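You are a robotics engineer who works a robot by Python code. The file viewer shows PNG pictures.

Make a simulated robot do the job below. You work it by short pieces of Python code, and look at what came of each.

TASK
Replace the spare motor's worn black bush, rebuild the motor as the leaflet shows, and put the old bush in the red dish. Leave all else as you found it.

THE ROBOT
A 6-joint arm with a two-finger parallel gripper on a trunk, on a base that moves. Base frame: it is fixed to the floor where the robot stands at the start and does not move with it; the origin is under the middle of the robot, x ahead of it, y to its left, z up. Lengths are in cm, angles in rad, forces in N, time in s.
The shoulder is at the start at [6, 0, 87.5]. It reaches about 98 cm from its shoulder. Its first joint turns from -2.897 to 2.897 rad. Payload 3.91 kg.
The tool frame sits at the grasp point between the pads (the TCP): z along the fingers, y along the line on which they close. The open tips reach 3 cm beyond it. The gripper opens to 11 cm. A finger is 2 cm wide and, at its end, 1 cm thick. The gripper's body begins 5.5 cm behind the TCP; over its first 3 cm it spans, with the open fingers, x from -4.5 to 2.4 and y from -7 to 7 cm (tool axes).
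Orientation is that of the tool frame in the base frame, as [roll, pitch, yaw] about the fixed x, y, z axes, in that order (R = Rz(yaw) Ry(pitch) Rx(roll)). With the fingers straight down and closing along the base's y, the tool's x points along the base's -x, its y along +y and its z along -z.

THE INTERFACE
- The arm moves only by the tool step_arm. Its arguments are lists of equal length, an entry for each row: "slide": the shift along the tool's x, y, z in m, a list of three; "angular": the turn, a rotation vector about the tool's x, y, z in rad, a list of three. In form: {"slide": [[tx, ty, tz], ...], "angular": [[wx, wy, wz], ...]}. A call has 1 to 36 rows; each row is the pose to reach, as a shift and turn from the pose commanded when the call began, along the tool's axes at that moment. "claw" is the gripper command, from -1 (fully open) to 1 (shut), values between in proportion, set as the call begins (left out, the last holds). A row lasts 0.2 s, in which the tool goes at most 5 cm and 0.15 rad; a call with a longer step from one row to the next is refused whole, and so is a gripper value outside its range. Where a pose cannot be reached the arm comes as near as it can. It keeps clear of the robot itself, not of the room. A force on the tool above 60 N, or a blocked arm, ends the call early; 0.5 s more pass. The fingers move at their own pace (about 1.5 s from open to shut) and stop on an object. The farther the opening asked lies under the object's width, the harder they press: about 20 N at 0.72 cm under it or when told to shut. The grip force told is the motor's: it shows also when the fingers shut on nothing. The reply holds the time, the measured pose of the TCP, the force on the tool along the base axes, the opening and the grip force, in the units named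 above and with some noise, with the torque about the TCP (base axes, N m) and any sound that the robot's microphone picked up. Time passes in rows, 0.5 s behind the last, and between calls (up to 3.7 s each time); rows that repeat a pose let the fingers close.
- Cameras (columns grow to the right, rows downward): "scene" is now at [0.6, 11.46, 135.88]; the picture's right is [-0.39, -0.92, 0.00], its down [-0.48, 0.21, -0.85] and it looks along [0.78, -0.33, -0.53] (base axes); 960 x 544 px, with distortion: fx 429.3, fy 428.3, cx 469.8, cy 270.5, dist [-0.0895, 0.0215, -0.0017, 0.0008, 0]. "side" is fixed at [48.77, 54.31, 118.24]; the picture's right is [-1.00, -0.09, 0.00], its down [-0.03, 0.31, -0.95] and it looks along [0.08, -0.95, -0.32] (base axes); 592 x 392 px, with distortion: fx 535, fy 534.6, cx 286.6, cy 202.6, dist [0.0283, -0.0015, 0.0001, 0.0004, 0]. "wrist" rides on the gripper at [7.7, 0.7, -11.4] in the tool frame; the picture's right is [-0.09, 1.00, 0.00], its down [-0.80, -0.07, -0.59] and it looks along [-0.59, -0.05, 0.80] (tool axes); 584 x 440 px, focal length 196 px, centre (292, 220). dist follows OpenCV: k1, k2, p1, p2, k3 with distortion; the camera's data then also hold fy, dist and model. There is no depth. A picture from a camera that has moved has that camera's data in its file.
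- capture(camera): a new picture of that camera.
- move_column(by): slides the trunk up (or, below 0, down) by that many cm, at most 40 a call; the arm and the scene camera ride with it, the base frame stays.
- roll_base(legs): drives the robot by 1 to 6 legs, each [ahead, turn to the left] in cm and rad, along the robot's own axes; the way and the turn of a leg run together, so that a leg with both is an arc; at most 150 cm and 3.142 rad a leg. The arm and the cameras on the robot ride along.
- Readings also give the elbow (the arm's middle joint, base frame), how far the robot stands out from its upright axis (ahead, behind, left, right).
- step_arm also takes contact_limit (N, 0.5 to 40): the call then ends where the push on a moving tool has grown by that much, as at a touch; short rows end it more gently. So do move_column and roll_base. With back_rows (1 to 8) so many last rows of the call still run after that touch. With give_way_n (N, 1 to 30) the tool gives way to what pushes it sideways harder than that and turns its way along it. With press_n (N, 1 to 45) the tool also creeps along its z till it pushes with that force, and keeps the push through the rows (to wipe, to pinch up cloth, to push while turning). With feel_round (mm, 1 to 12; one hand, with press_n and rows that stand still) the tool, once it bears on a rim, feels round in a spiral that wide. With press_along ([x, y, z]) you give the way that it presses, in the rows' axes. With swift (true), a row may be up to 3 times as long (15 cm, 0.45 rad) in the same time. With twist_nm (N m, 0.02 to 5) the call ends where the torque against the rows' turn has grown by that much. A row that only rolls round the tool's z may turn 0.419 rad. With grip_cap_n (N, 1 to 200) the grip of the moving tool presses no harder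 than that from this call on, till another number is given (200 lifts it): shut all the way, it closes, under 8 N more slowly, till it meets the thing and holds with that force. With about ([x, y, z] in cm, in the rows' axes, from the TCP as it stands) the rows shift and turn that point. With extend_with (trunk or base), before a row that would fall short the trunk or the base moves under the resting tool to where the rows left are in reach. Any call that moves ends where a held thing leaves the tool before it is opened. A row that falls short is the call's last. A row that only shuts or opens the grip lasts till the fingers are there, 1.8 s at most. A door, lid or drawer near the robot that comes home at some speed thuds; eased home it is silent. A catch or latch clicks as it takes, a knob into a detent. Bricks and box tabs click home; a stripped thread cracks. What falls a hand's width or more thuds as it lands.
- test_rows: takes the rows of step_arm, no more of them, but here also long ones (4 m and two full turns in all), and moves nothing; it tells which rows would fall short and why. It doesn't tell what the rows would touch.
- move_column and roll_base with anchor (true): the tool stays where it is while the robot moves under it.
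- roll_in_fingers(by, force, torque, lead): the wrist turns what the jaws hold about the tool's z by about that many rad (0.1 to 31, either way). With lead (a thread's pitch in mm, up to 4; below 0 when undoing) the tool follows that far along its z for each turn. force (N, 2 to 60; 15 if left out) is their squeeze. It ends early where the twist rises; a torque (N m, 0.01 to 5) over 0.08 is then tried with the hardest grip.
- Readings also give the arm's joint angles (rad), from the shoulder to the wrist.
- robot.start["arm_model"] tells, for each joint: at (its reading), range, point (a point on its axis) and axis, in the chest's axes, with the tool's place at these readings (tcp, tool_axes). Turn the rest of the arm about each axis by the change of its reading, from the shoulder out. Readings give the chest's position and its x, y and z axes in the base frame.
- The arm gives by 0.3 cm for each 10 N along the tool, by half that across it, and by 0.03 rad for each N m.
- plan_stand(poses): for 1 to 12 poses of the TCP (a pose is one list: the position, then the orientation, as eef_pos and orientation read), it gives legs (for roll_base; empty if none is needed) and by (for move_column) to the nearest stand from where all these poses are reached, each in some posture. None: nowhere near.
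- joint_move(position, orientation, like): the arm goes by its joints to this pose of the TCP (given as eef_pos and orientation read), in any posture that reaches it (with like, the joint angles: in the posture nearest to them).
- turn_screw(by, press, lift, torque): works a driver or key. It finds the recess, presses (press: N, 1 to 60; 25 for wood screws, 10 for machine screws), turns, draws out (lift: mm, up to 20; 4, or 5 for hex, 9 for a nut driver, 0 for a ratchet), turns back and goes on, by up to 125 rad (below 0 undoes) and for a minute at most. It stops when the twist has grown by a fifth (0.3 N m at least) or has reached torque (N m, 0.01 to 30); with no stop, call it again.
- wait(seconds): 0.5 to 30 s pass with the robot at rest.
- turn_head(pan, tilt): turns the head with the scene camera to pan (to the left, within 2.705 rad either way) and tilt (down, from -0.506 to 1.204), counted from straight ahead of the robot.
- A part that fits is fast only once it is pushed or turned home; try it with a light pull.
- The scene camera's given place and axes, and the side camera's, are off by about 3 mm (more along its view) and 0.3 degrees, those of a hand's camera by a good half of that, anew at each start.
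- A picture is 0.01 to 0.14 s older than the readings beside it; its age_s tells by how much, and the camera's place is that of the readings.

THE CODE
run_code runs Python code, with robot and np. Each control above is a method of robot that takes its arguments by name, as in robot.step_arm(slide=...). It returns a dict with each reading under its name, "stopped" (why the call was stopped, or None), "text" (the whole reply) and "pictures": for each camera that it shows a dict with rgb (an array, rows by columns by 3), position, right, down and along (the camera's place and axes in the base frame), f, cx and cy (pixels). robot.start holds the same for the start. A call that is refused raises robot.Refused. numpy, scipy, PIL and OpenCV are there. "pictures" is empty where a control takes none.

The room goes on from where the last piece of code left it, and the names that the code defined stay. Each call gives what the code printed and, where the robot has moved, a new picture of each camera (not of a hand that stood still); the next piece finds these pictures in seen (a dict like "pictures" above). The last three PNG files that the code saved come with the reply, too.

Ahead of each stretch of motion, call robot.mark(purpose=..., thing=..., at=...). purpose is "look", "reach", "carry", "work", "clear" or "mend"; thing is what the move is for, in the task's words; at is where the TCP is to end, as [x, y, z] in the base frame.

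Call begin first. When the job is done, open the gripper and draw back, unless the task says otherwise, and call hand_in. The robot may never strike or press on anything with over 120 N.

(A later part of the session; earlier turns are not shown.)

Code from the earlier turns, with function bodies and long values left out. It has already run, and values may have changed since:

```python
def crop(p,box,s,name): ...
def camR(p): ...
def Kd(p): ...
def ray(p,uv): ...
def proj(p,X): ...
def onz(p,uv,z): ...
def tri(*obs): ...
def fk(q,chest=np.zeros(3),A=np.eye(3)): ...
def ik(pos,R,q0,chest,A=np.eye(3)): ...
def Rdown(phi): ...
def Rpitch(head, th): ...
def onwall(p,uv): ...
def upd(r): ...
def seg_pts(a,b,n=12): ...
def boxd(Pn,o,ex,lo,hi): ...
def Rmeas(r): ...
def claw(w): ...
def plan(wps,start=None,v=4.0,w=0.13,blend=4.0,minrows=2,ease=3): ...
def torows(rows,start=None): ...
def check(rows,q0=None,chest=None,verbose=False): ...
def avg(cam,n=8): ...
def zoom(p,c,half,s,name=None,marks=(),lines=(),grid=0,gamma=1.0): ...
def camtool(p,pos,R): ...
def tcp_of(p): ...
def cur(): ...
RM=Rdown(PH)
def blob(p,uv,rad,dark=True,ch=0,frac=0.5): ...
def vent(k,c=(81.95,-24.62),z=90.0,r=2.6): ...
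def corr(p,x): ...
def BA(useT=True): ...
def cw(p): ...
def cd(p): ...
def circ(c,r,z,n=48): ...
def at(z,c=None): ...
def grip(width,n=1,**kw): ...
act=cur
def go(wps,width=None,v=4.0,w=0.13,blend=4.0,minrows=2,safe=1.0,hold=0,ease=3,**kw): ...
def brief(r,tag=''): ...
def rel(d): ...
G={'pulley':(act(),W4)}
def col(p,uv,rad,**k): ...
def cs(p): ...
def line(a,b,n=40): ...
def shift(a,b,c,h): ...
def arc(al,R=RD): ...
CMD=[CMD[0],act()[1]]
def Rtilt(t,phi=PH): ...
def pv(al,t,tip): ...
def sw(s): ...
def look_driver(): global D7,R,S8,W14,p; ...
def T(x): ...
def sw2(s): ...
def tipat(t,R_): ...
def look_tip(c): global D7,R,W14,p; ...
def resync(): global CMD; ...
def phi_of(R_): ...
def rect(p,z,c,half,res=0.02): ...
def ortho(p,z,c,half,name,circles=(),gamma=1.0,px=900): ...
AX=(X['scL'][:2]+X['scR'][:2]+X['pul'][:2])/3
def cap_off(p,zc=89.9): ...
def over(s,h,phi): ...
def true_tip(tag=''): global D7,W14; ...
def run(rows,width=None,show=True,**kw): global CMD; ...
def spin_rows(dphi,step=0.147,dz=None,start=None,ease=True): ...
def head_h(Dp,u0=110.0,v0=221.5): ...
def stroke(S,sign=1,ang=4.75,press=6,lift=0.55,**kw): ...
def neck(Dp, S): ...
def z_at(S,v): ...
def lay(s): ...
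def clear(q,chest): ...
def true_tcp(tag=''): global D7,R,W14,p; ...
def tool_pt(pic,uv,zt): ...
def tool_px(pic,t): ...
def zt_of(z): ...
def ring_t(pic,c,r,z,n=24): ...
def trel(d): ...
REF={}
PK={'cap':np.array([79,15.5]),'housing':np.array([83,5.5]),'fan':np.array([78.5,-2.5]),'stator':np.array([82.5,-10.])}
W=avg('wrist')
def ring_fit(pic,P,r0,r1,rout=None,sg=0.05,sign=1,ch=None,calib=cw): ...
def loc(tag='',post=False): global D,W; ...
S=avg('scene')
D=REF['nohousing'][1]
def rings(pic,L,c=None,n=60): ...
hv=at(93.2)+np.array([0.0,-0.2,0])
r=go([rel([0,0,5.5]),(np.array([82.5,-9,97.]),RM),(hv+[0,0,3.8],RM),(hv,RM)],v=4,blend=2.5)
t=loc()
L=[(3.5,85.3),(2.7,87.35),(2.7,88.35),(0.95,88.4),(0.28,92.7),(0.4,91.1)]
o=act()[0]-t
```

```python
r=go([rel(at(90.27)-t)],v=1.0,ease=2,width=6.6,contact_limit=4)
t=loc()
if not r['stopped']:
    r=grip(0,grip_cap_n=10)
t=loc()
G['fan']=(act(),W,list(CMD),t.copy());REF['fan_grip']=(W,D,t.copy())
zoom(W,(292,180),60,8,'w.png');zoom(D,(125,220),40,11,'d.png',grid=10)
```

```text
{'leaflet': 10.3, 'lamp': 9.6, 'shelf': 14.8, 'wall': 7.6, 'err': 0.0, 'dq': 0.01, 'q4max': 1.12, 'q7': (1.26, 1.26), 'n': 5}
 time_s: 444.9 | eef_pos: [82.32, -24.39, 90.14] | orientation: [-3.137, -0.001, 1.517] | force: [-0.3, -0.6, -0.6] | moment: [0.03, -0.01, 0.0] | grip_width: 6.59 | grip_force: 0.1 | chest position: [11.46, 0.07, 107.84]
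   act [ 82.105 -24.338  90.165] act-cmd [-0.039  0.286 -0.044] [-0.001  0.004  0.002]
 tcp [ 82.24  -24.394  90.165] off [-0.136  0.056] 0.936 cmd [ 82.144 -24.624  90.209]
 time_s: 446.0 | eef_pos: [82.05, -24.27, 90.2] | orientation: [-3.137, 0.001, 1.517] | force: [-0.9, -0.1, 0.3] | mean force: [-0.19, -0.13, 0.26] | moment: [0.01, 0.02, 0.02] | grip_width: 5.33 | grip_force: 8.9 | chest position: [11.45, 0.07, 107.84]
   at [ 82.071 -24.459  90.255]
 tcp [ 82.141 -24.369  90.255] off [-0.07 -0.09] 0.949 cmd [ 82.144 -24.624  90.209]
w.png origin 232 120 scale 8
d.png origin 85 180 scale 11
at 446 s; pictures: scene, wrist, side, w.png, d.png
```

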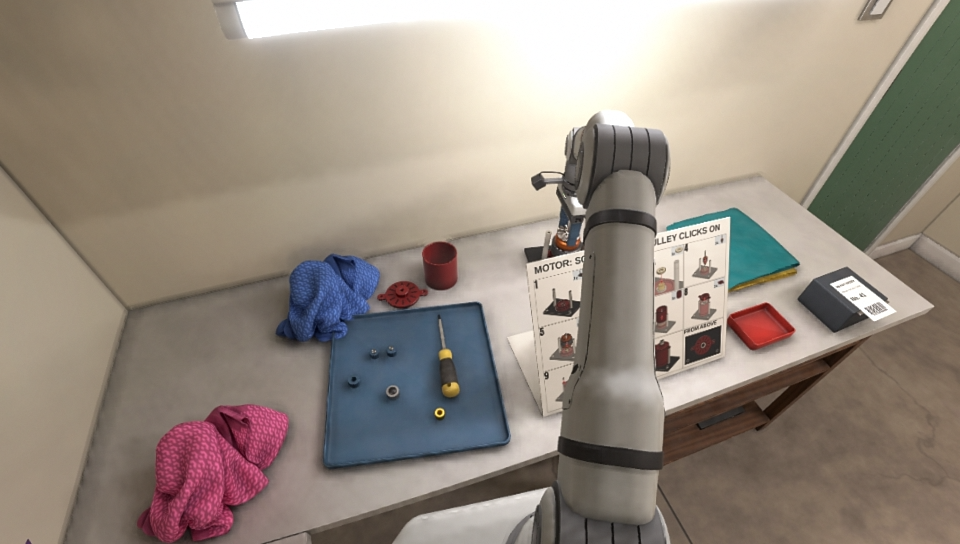

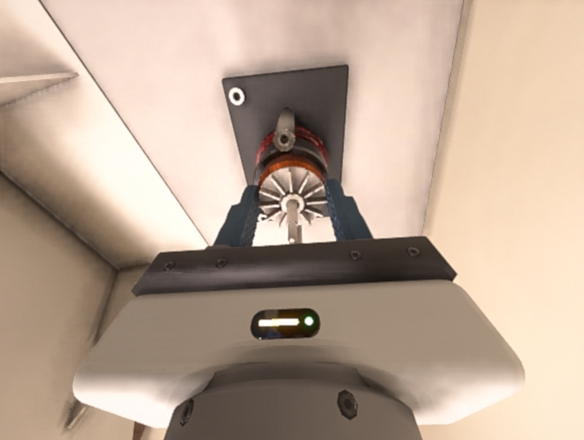

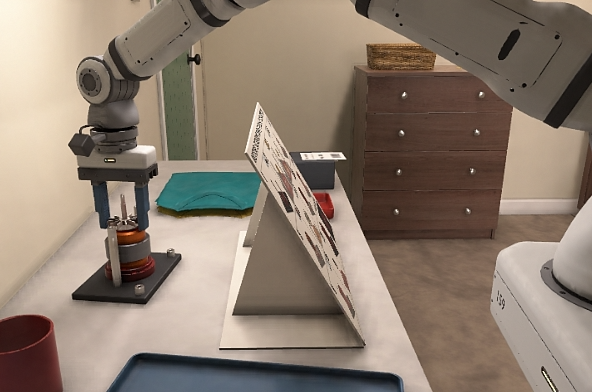

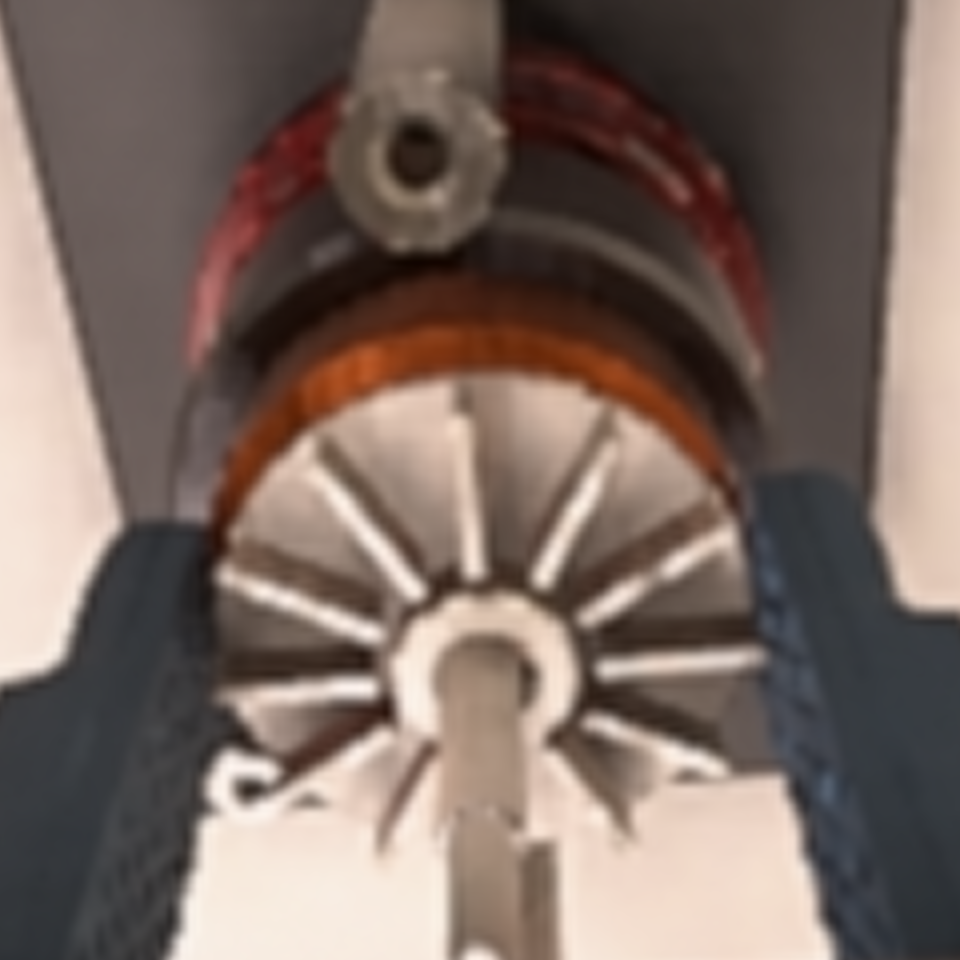

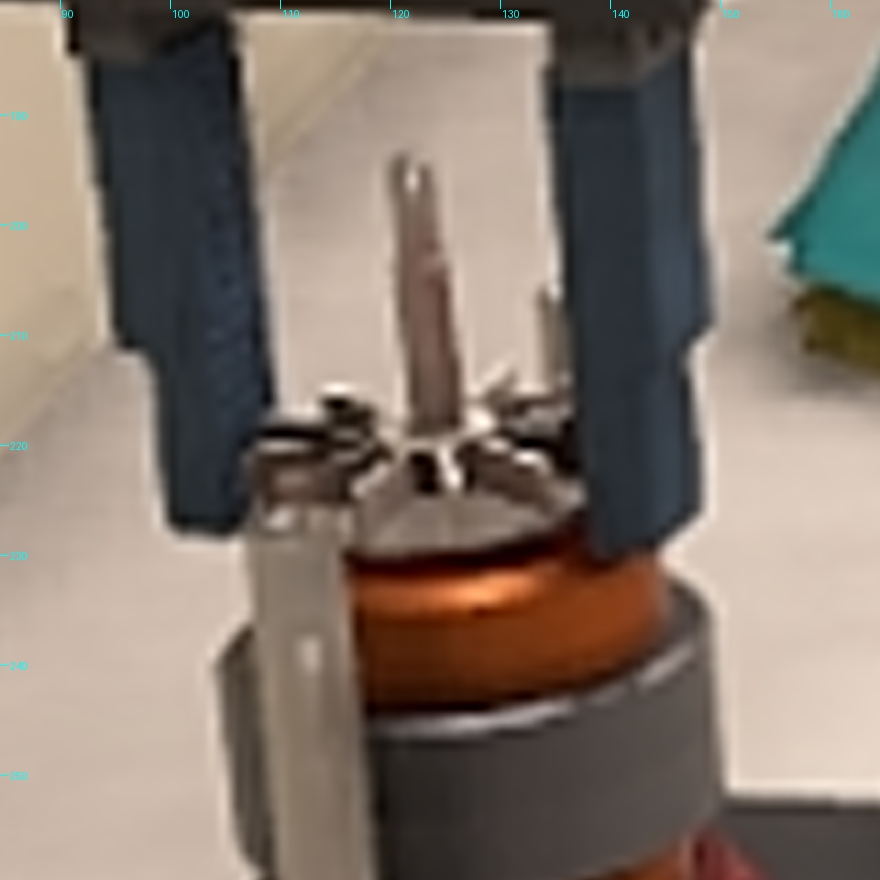

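```python
robot.mark(purpose='carry',thing='fan',at=[78.5,-2.5,81.1])
r=go([rel([-0.13,0,0.3]),rel([-0.13,0,2.5])],v=0.5,ease=2,blend=0.15,contact_limit=3)
t=loc();REF['fan_up2']=(W,D,t.copy())
sh=[proj(cd(D),at(92.7))]
zoom(W,(292,180),60,8,'w.png');zoom(D,(125,215),40,11,'d.png',grid=10,marks=sh)
```

```text
{'leaflet': 10.4, 'lamp': 9.6, 'shelf': 14.8, 'wall': 7.7, 'err': 0.0, 'dq': 0.01, 'q4max': 1.12, 'q7': (1.26, 1.26), 'n': 7}
 time_s: 447.7 | eef_pos: [82.02, -24.24, 92.71] | orientation: [-3.137, 0.001, 1.517] | force: [0.2, -1.2, -0.8] | moment: [-0.03, 0.0, -0.02] | grip_width: 5.33 | grip_force: 9.2 | chest position: [11.46, 0.06, 107.84]
   act [ 82.098 -24.381  92.906] act-cmd [0.084 0.243 0.197] [-0.002  0.002  0.002]
 tcp [ 82.064 -24.319  92.906] off [ 0.034 -0.062] 0.954 cmd [ 82.014 -24.624  92.709]
w.png origin 232 120 scale 8
d.png origin 85 175 scale 11
at 448 s; pictures: scene, wrist, side, w.png, d.png
```

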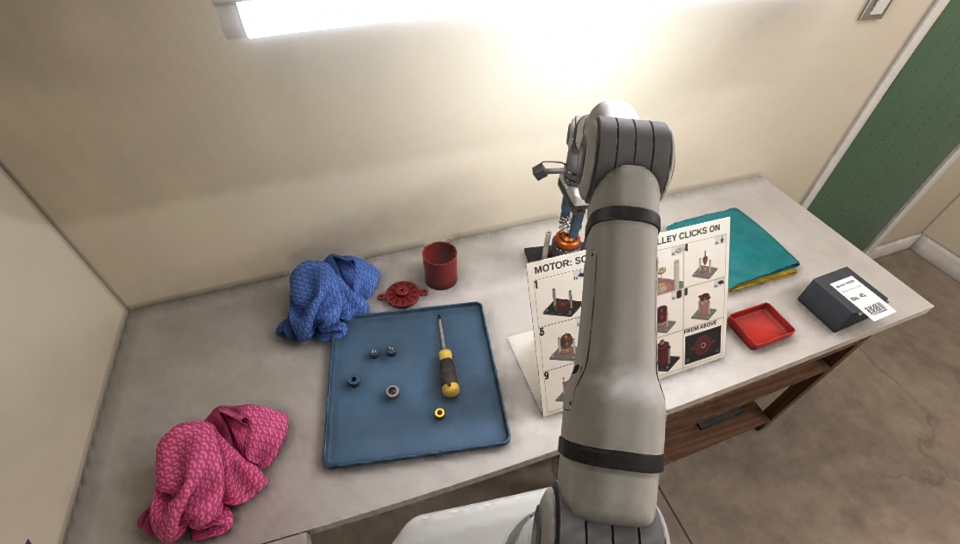

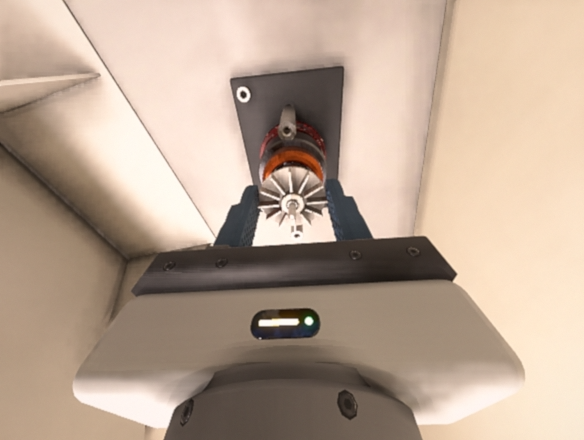

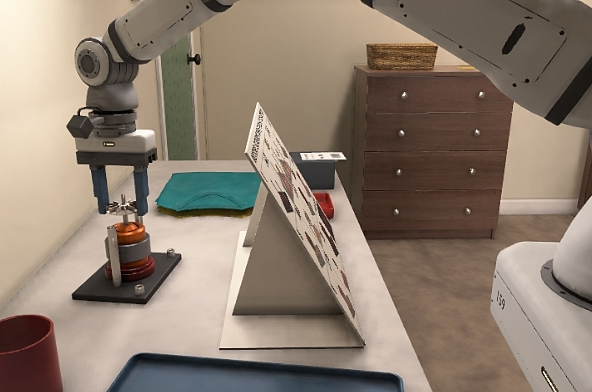

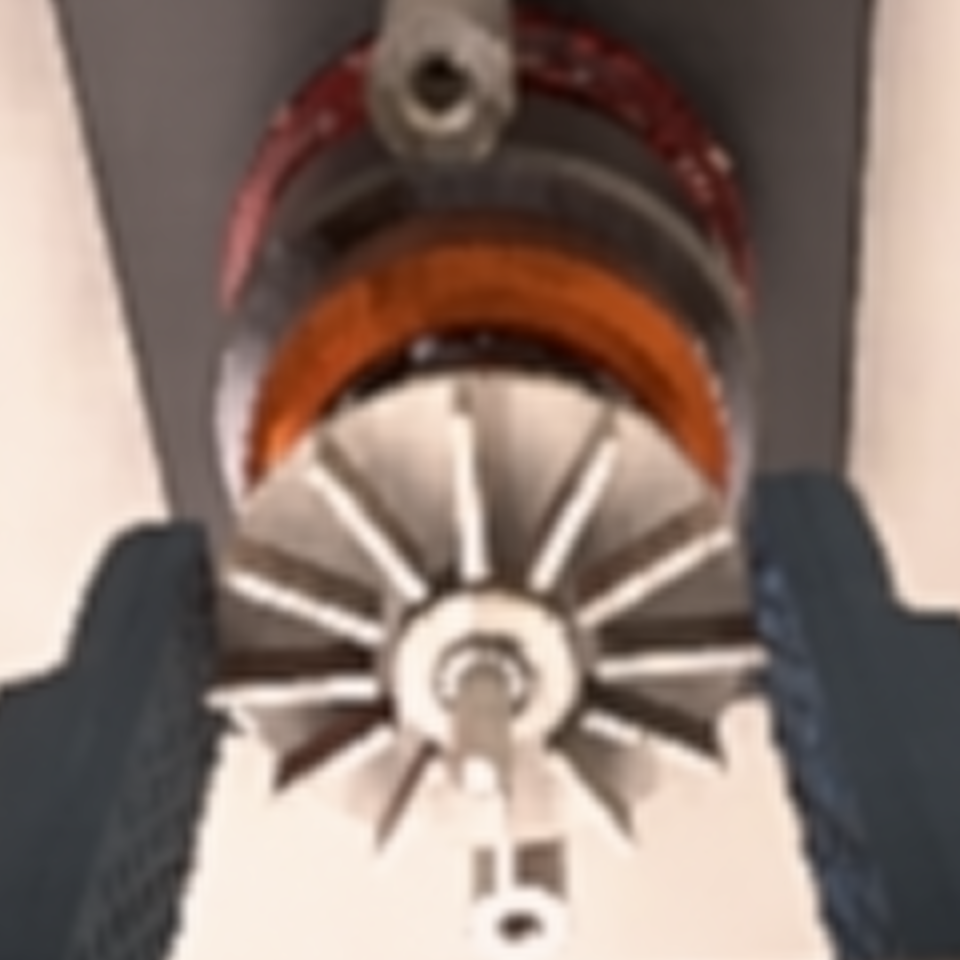

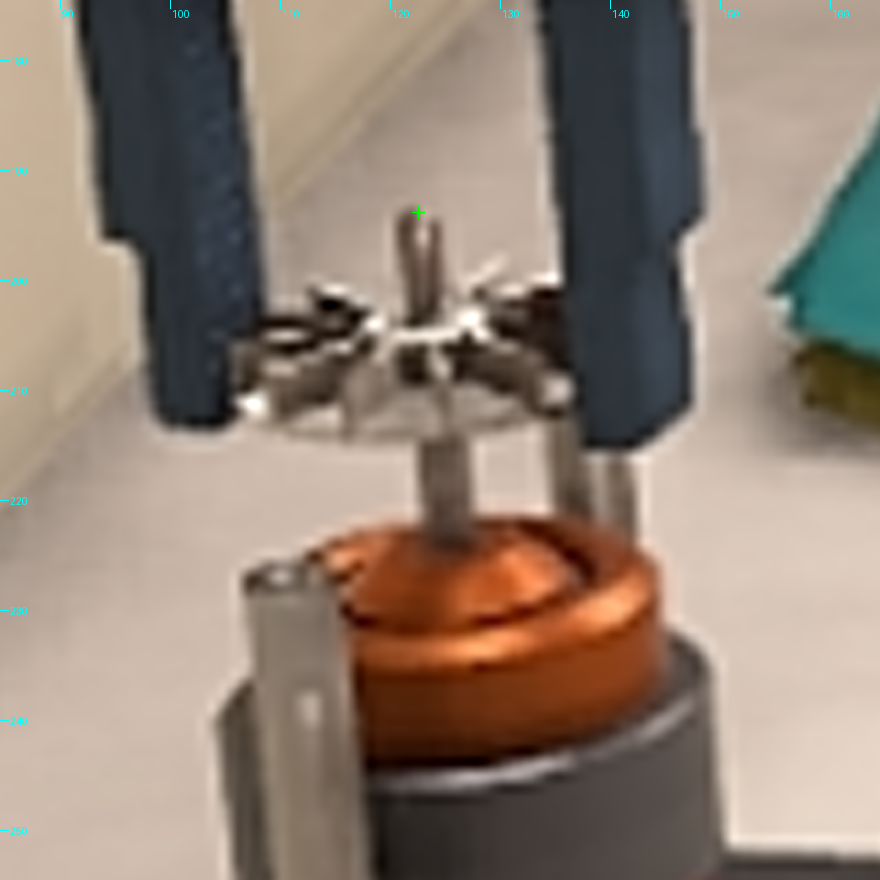

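```python
r=go([rel([0,-0.05,4.4])],v=1.2,ease=2,contact_limit=3)
assert not r['stopped']
t=loc();REF['fan_up']=(W,D,t.copy())
zoom(W,(292,170),60,8,'w.png')
r=go([(np.array([81,-15,97.3]),RM),(at(88,PK['fan']),RM),(at(82.1,PK['fan']),RM)],v=4,blend=4)
D=avg('side');S=avg('scene');REF['nofan']=(None,D,S)
r=go([rel([0,0,-1.4])],v=0.25,ease=1,contact_limit=2.5)
W=avg('wrist');zoom(W,(292,180),60,8,'w2.png')
zoom(D,(122,240),55,8,'d.png',grid=10)
```

```text
{'leaflet': 12.1, 'lamp': 8.9, 'shelf': 13.8, 'wall': 7.8, 'err': 0.0, 'dq': 0.02, 'q4max': 1.12, 'q7': (1.26, 1.26), 'n': 6}
 time_s: 450.1 | eef_pos: [81.99, -24.46, 97.06] | orientation: [-3.137, -0.001, 1.517] | force: [0.4, -1.6, 0.5] | moment: [0.01, -0.03, 0.02] | grip_width: 5.33 | grip_force: 8.8 | chest position: [11.46, 0.06, 107.84]
   act [ 81.94  -24.374  97.027] act-cmd [-0.074  0.3   -0.082] [-0.     0.004  0.   ]
 tcp [ 82.076 -24.409  97.027] off [-0.136  0.036] 0.968 cmd [ 82.014 -24.674  97.109]
w.png origin 232 110 scale 8
{'leaflet': 7.7, 'lamp': 6.0, 'shelf': 10.7, 'wall': 7.7, 'err': 0.0, 'dq': 0.07, 'q4max': 1.52, 'q7': (1.27, 1.58), 'n': 11}
 time_s: 452.7 | eef_pos: [78.56, -2.23, 81.98] | orientation: [-3.137, 0.001, 1.517] | force: [0.1, -0.6, 1.0] | moment: [0.0, 0.02, 0.03] | grip_width: 5.33 | grip_force: 9.0 | chest position: [11.45, 0.07, 107.84]
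   act [78.558 -2.209 82.   ] act-cmd [ 0.058  0.291 -0.1  ] [-0.001  0.004  0.001]
{'leaflet': 7.0, 'lamp': 7.3, 'shelf': 12.9, 'wall': 8.8, 'err': 0.0, 'dq': 0.0, 'q4max': 1.51, 'q7': (1.58, 1.58), 'n': 7}
 time_s: 454.7 | eef_pos: [78.73, -2.32, 80.9] | orientation: [-3.137, -0.001, 1.517] | force: [-0.9, 0.1, 0.9] | moment: [0.01, -0.06, 0.0] | grip_width: 5.33 | grip_force: 9.5 | chest position: [11.44, 0.07, 107.84] | stopped in row 7: the force on the tool changed by as much as was asked; the commanded pose now lies on the row's line, as far along as the tool got
   act [78.485 -2.311 81.055] act-cmd [-0.015  0.189  0.355] [-0.002  0.002  0.002]
   cmd on line [78.5   -2.5   80.977]
w2.png origin 232 120 scale 8
d.png origin 67 185 scale 8
at 455 s; pictures: scene, wrist, side, w.png, w2.png, d.png
```

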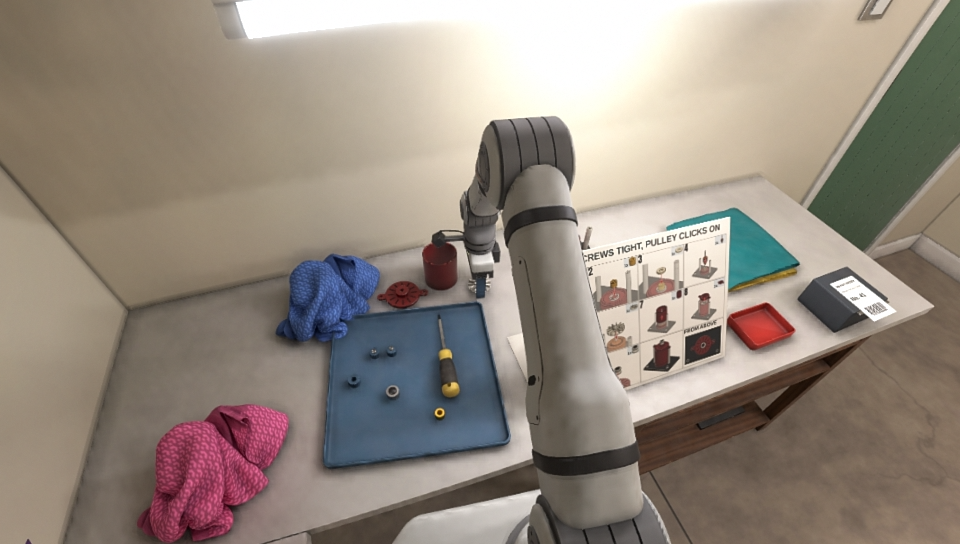

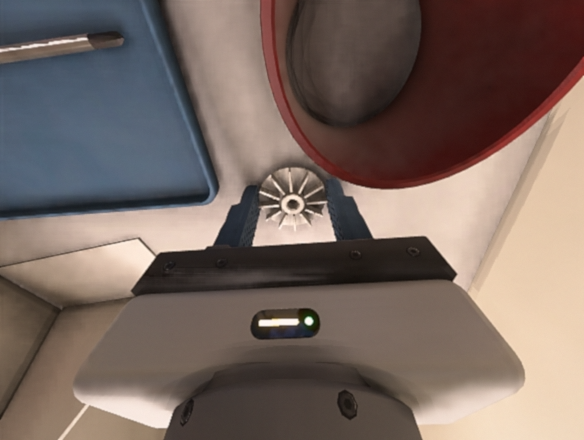

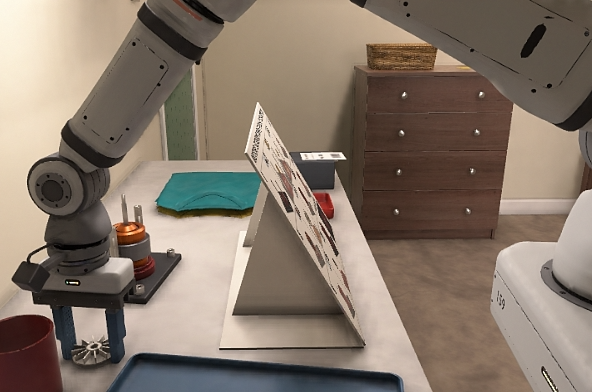

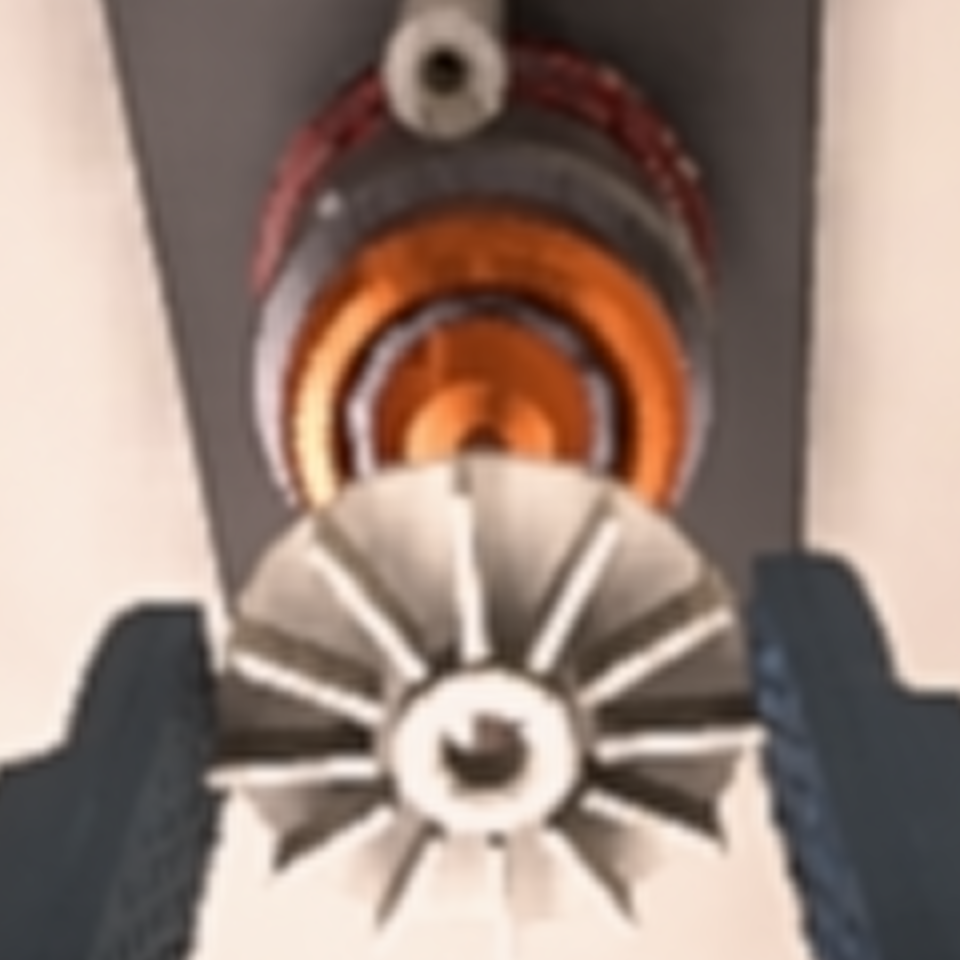

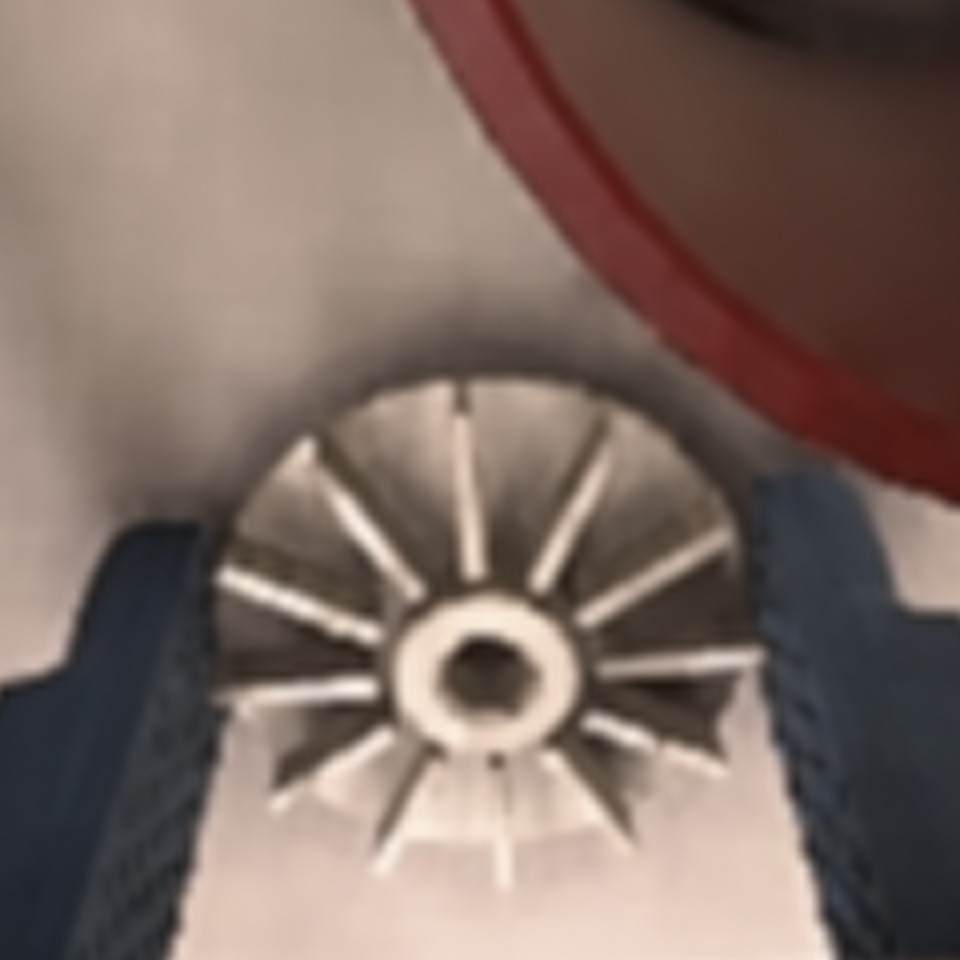

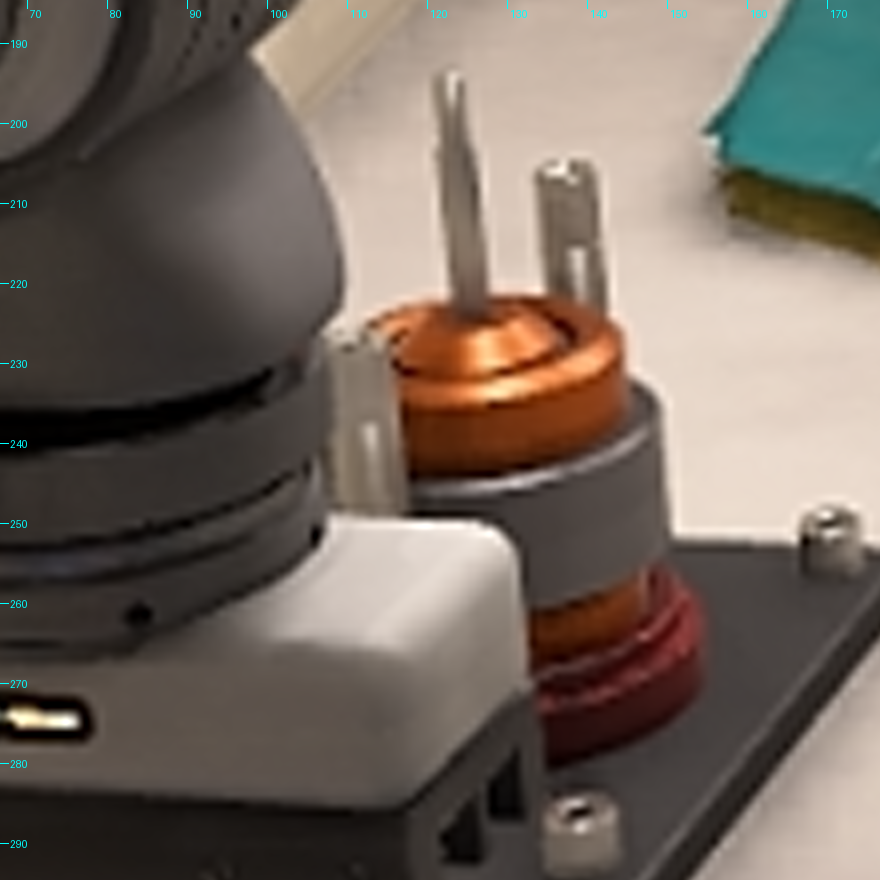

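```python
G['fan_park']=(act(),W,list(CMD))
robot.mark(purpose='clear',thing='fan',at=[78.5,-2.5,85])
grip(6.4,grip_cap_n=200)
robot.mark(purpose='reach',thing='stator',at=[82.0,-24.6,88.65])
hv=at(92.3)+np.array([0.0,-0.25,0])
r=go([rel([0,0,5]),(np.array([80.5,-13,97.]),RM),(hv+[0,0,4.6],RM),(hv,RM)],v=4,blend=2.5,width=7.4)
t=loc();REF['stator_hover']=(W,D,t.copy())
L=[(3.5,85.3),(2.9,86.8),(2.1,86.9),(0.28,92.7),(0.4,91.1)]
o=act()[0]-t
zoom(W,(292,175),55,9,'w.png',grid=10,lines=rings(cw(W),L,AX+o[:2],n=40))
zoom(D,(122,240),55,8,'d.png',grid=10)
```

```text
time_s: 455.4 | eef_pos: [78.74, -2.32, 80.9] | orientation: [-3.139, -0.001, 1.517] | force: [-0.5, 0.3, 0.4] | mean force: [-0.62, -0.23, 1.07] | moment: [0.01, 0.03, 0.02] | grip_width: 6.45 | grip_force: 0.0 | chest position: [11.45, 0.07, 107.84]
   at [78.503 -2.311 81.054]
{'leaflet': 7.6, 'lamp': 6.1, 'shelf': 10.8, 'wall': 7.8, 'err': 0.0, 'dq': 0.09, 'q4max': 1.51, 'q7': (1.26, 1.58), 'n': 12}
 time_s: 458.4 | eef_pos: [82.02, -24.64, 92.13] | orientation: [-3.137, -0.001, 1.517] | force: [0.1, -0.7, -0.2] | moment: [-0.03, 0.04, 0.02] | grip_width: 7.41 | grip_force: 0.0 | chest position: [11.46, 0.07, 107.84]
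   act [ 81.98  -24.613  92.167] act-cmd [-0.027  0.243 -0.133] [-0.002  0.002  0.001]
 tcp [ 82.025 -24.586  92.167] off [-0.046 -0.027] 0.954 cmd [ 82.006 -24.856  92.3  ]
w.png origin 237 120 scale 9
d.png origin 67 185 scale 8
at 458 s; pictures: scene, wrist, side, w.png, d.png
```

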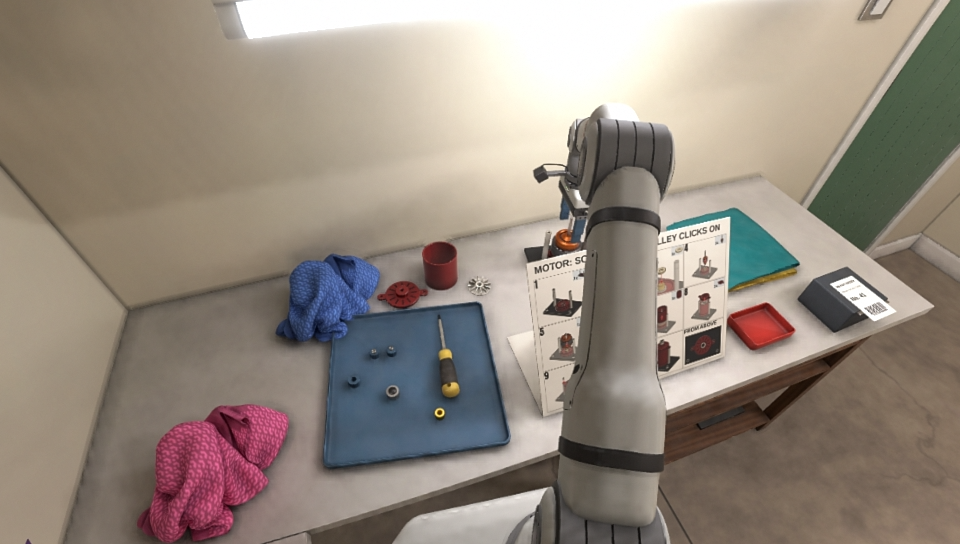

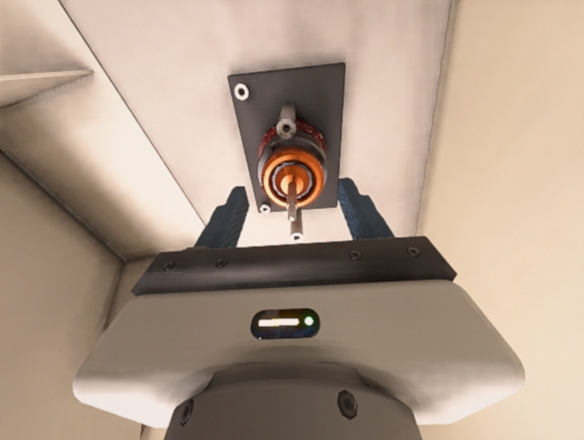

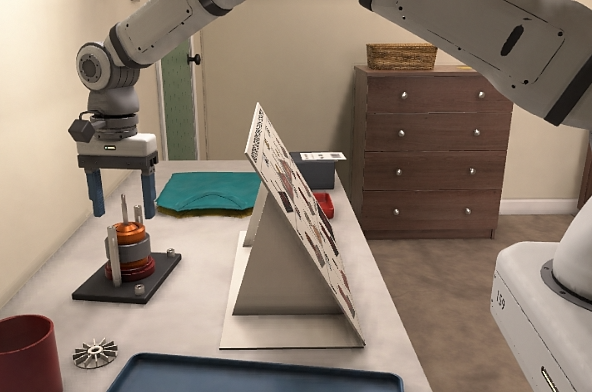

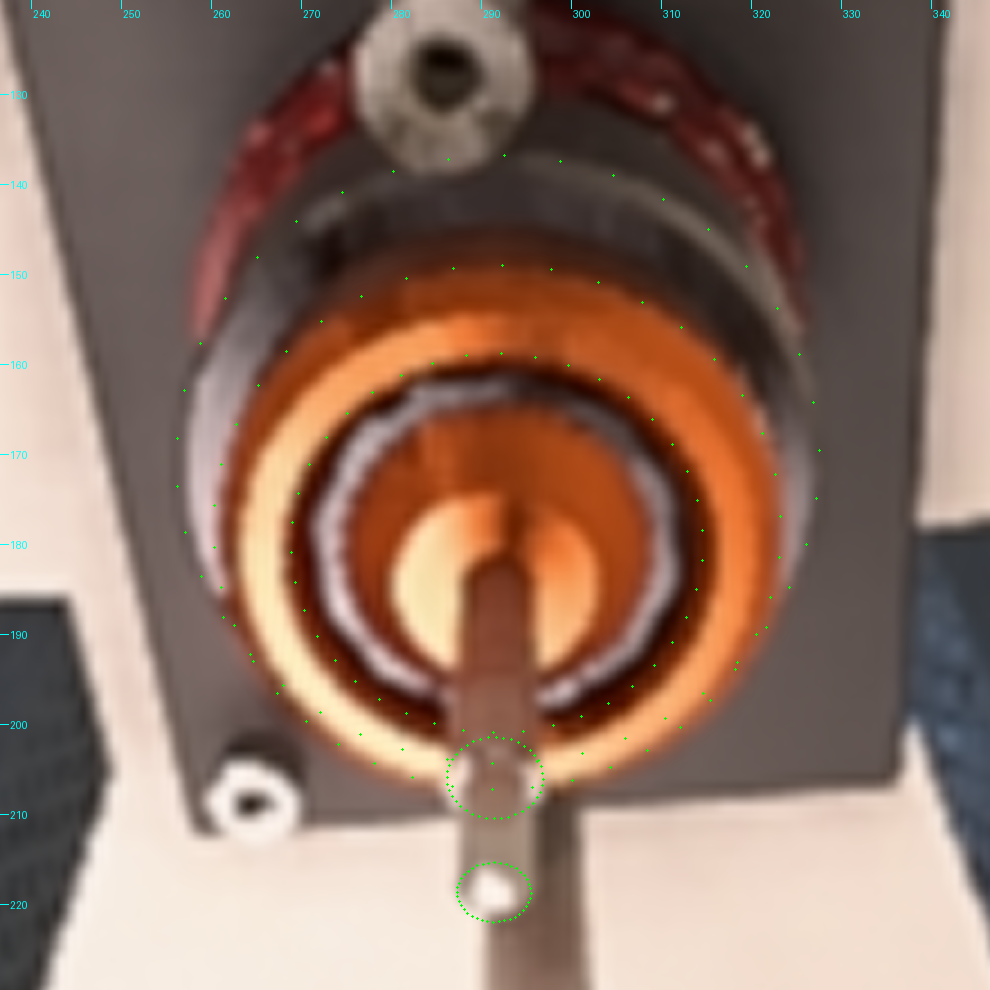

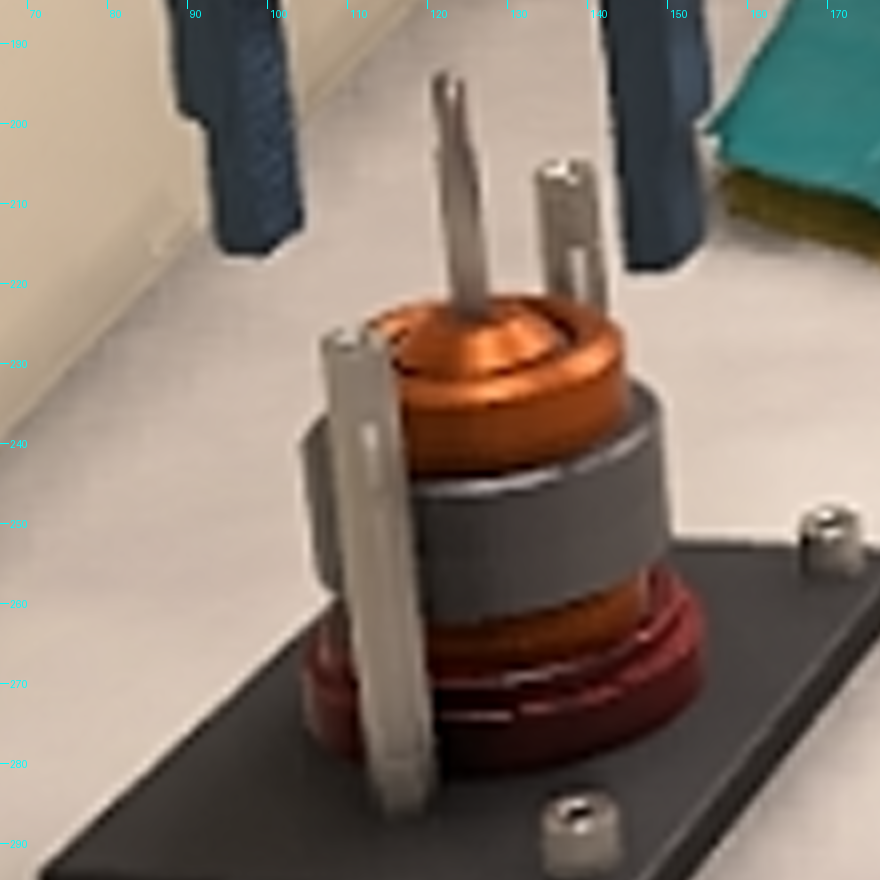

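```python
r=go([rel(at(88.55)-t+[0,0,-0.05])],v=1.2,ease=2,width=6.9,contact_limit=4)
t=loc()
if not r['stopped']:
    r=grip(0)
t=loc()
G['stator']=(act(),W,list(CMD),t.copy());REF['stator_grip']=(W,D,t.copy())
zoom(W,(292,180),65,7,'w.png');zoom(D,(125,235),50,9,'d.png',grid=10)
```

```text
{'leaflet': 9.3, 'lamp': 9.8, 'shelf': 15.1, 'wall': 7.8, 'err': 0.0, 'dq': 0.02, 'q4max': 1.12, 'q7': (1.26, 1.26), 'n': 5}
 time_s: 460.5 | eef_pos: [81.92, -24.61, 88.52] | orientation: [-3.137, -0.001, 1.517] | force: [0.6, -0.2, -0.1] | moment: [0.02, 0.03, -0.02] | grip_width: 6.95 | grip_force: 0.0 | chest position: [11.46, 0.07, 107.84]
   act [ 81.972 -24.645  88.539] act-cmd [-0.015  0.23  -0.094] [-0.002  0.002  0.001]
 tcp [ 82.036 -24.649  88.539] off [-0.064  0.004] 0.922 cmd [ 81.987 -24.875  88.633]
 time_s: 461.5 | eef_pos: [81.94, -24.61, 88.55] | orientation: [-3.139, 0.001, 1.517] | force: [-0.2, -0.7, 0.8] | mean force: [-0.73, -0.06, 0.71] | moment: [-0.03, 0.19, 0.02] | grip_width: 5.88 | grip_force: 19.8 | chest position: [11.44, 0.07, 107.84]
   at [ 81.991 -24.657  88.57 ]
 tcp [ 82.031 -24.642  88.57 ] off [-0.04  -0.015] 0.929 cmd [ 81.987 -24.875  88.633]
w.png origin 227 115 scale 7
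d.png origin 75 185 scale 9
at 462 s; pictures: scene, wrist, side, w.png, d.png
```

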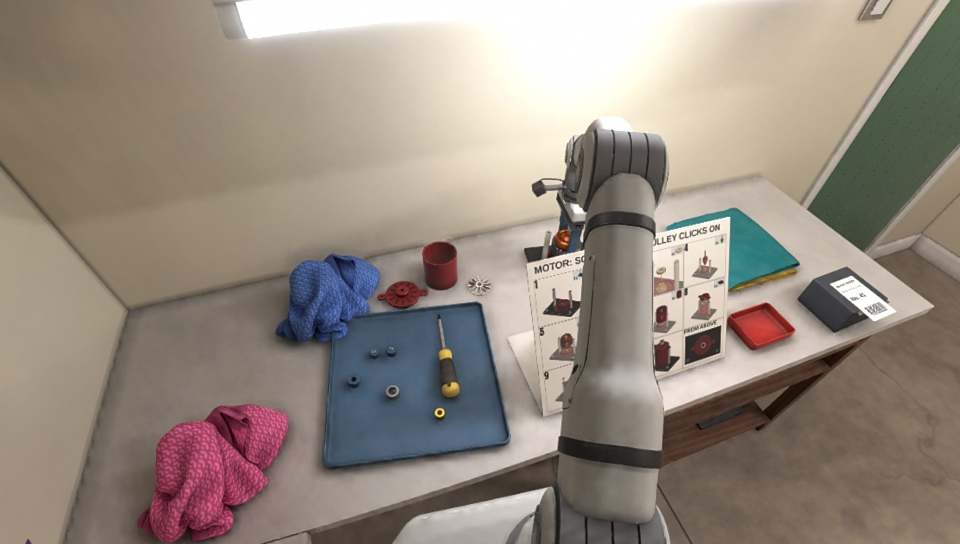

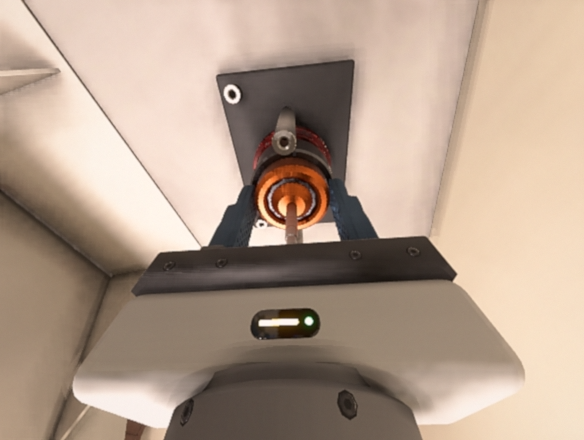

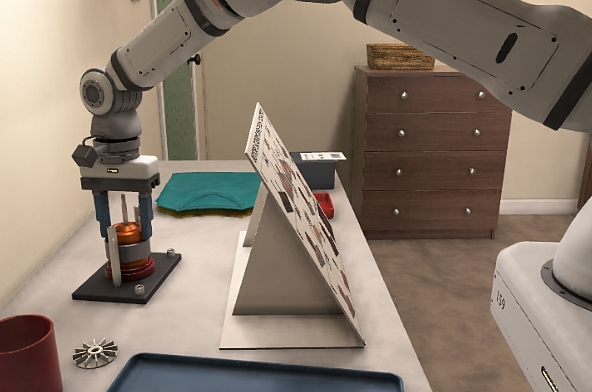

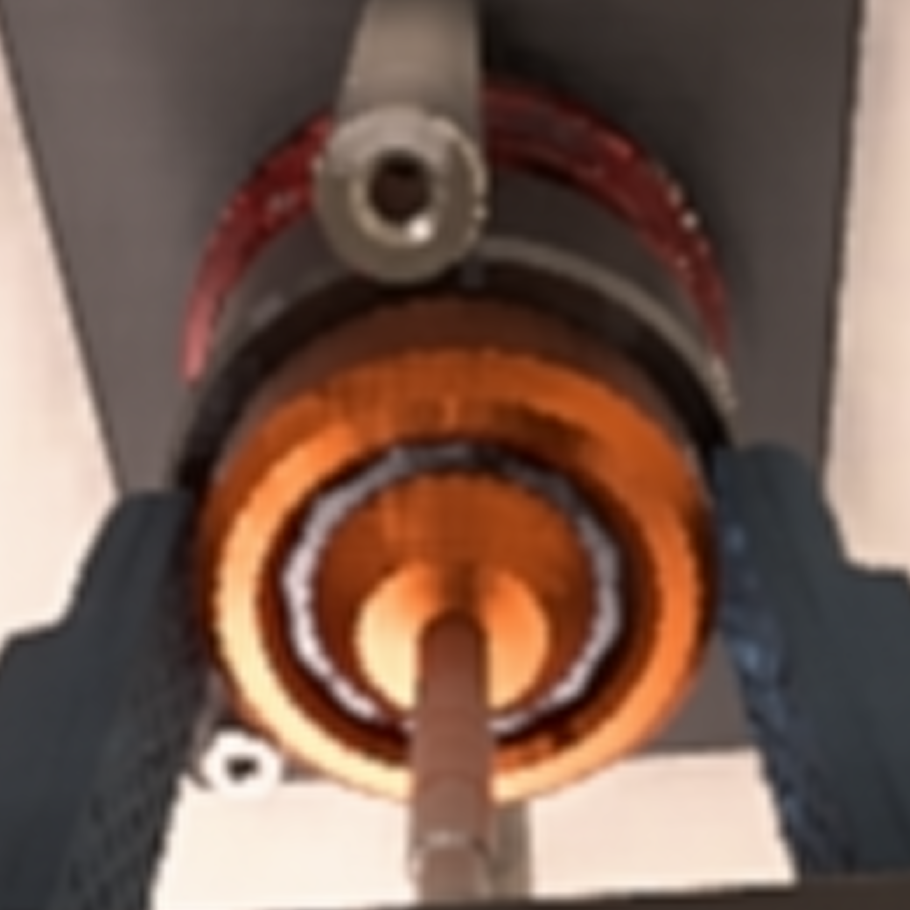

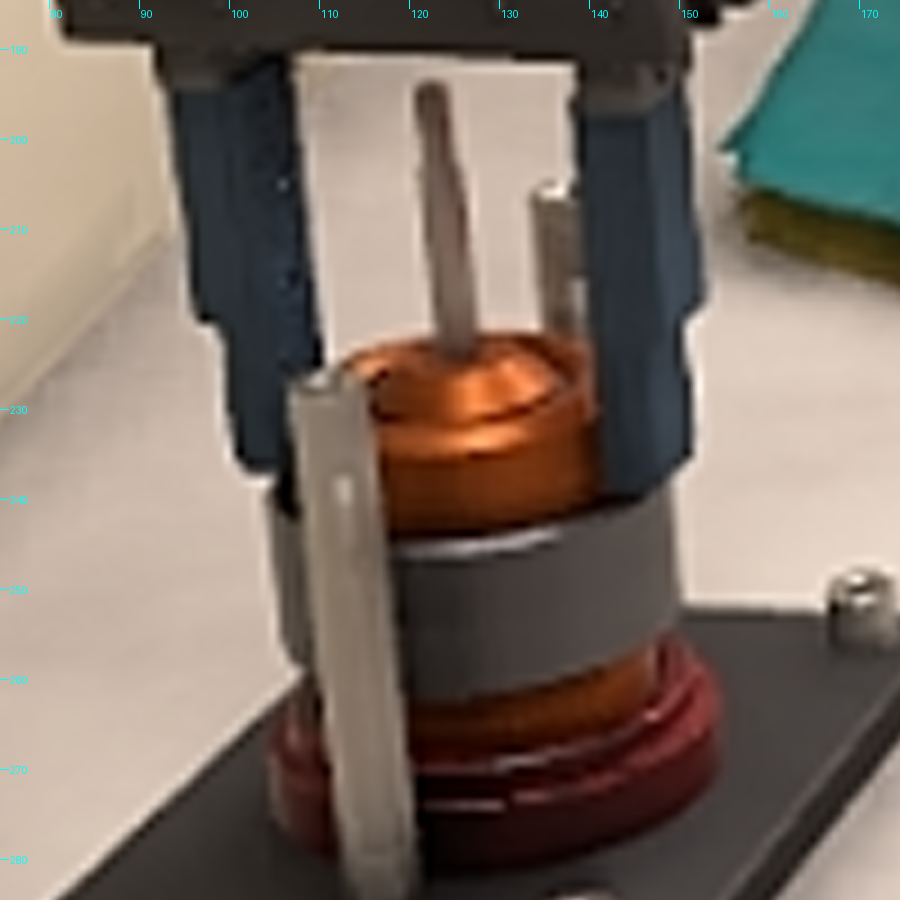

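```python
robot.mark(purpose='carry',thing='stator',at=[82.5,-10,86.1])
r=go([rel([0,0.03,7.0])],v=0.6,ease=3,contact_limit=11)
t=loc();REF['stator_up7']=(W,D,t.copy())
zoom(W,(292,170),65,7,'w.png');zoom(D,(125,230),55,8,'d.png',grid=10)
```

```text
{'leaflet': 9.3, 'lamp': 9.1, 'shelf': 14.2, 'wall': 7.8, 'err': 0.0, 'dq': 0.01, 'q4max': 1.12, 'q7': (1.26, 1.26), 'n': 15}
 time_s: 466.0 | eef_pos: [82.01, -24.47, 95.77] | orientation: [-3.137, -0.001, 1.517] | force: [0.7, 0.5, -4.6] | moment: [0.0, 0.05, -0.03] | grip_width: 5.88 | grip_force: 20.1 | chest position: [11.49, 0.06, 107.84]
   act [ 81.96  -24.587  95.743] act-cmd [-0.027  0.258  0.11 ] [-0.002  0.001 -0.   ]
 tcp [ 82.003 -24.543  95.743] off [-0.043 -0.044] 0.965 cmd [ 81.987 -24.845  95.633]
w.png origin 227 105 scale 7
d.png origin 70 175 scale 8
at 466 s; pictures: scene, wrist, side, w.png, d.png
```

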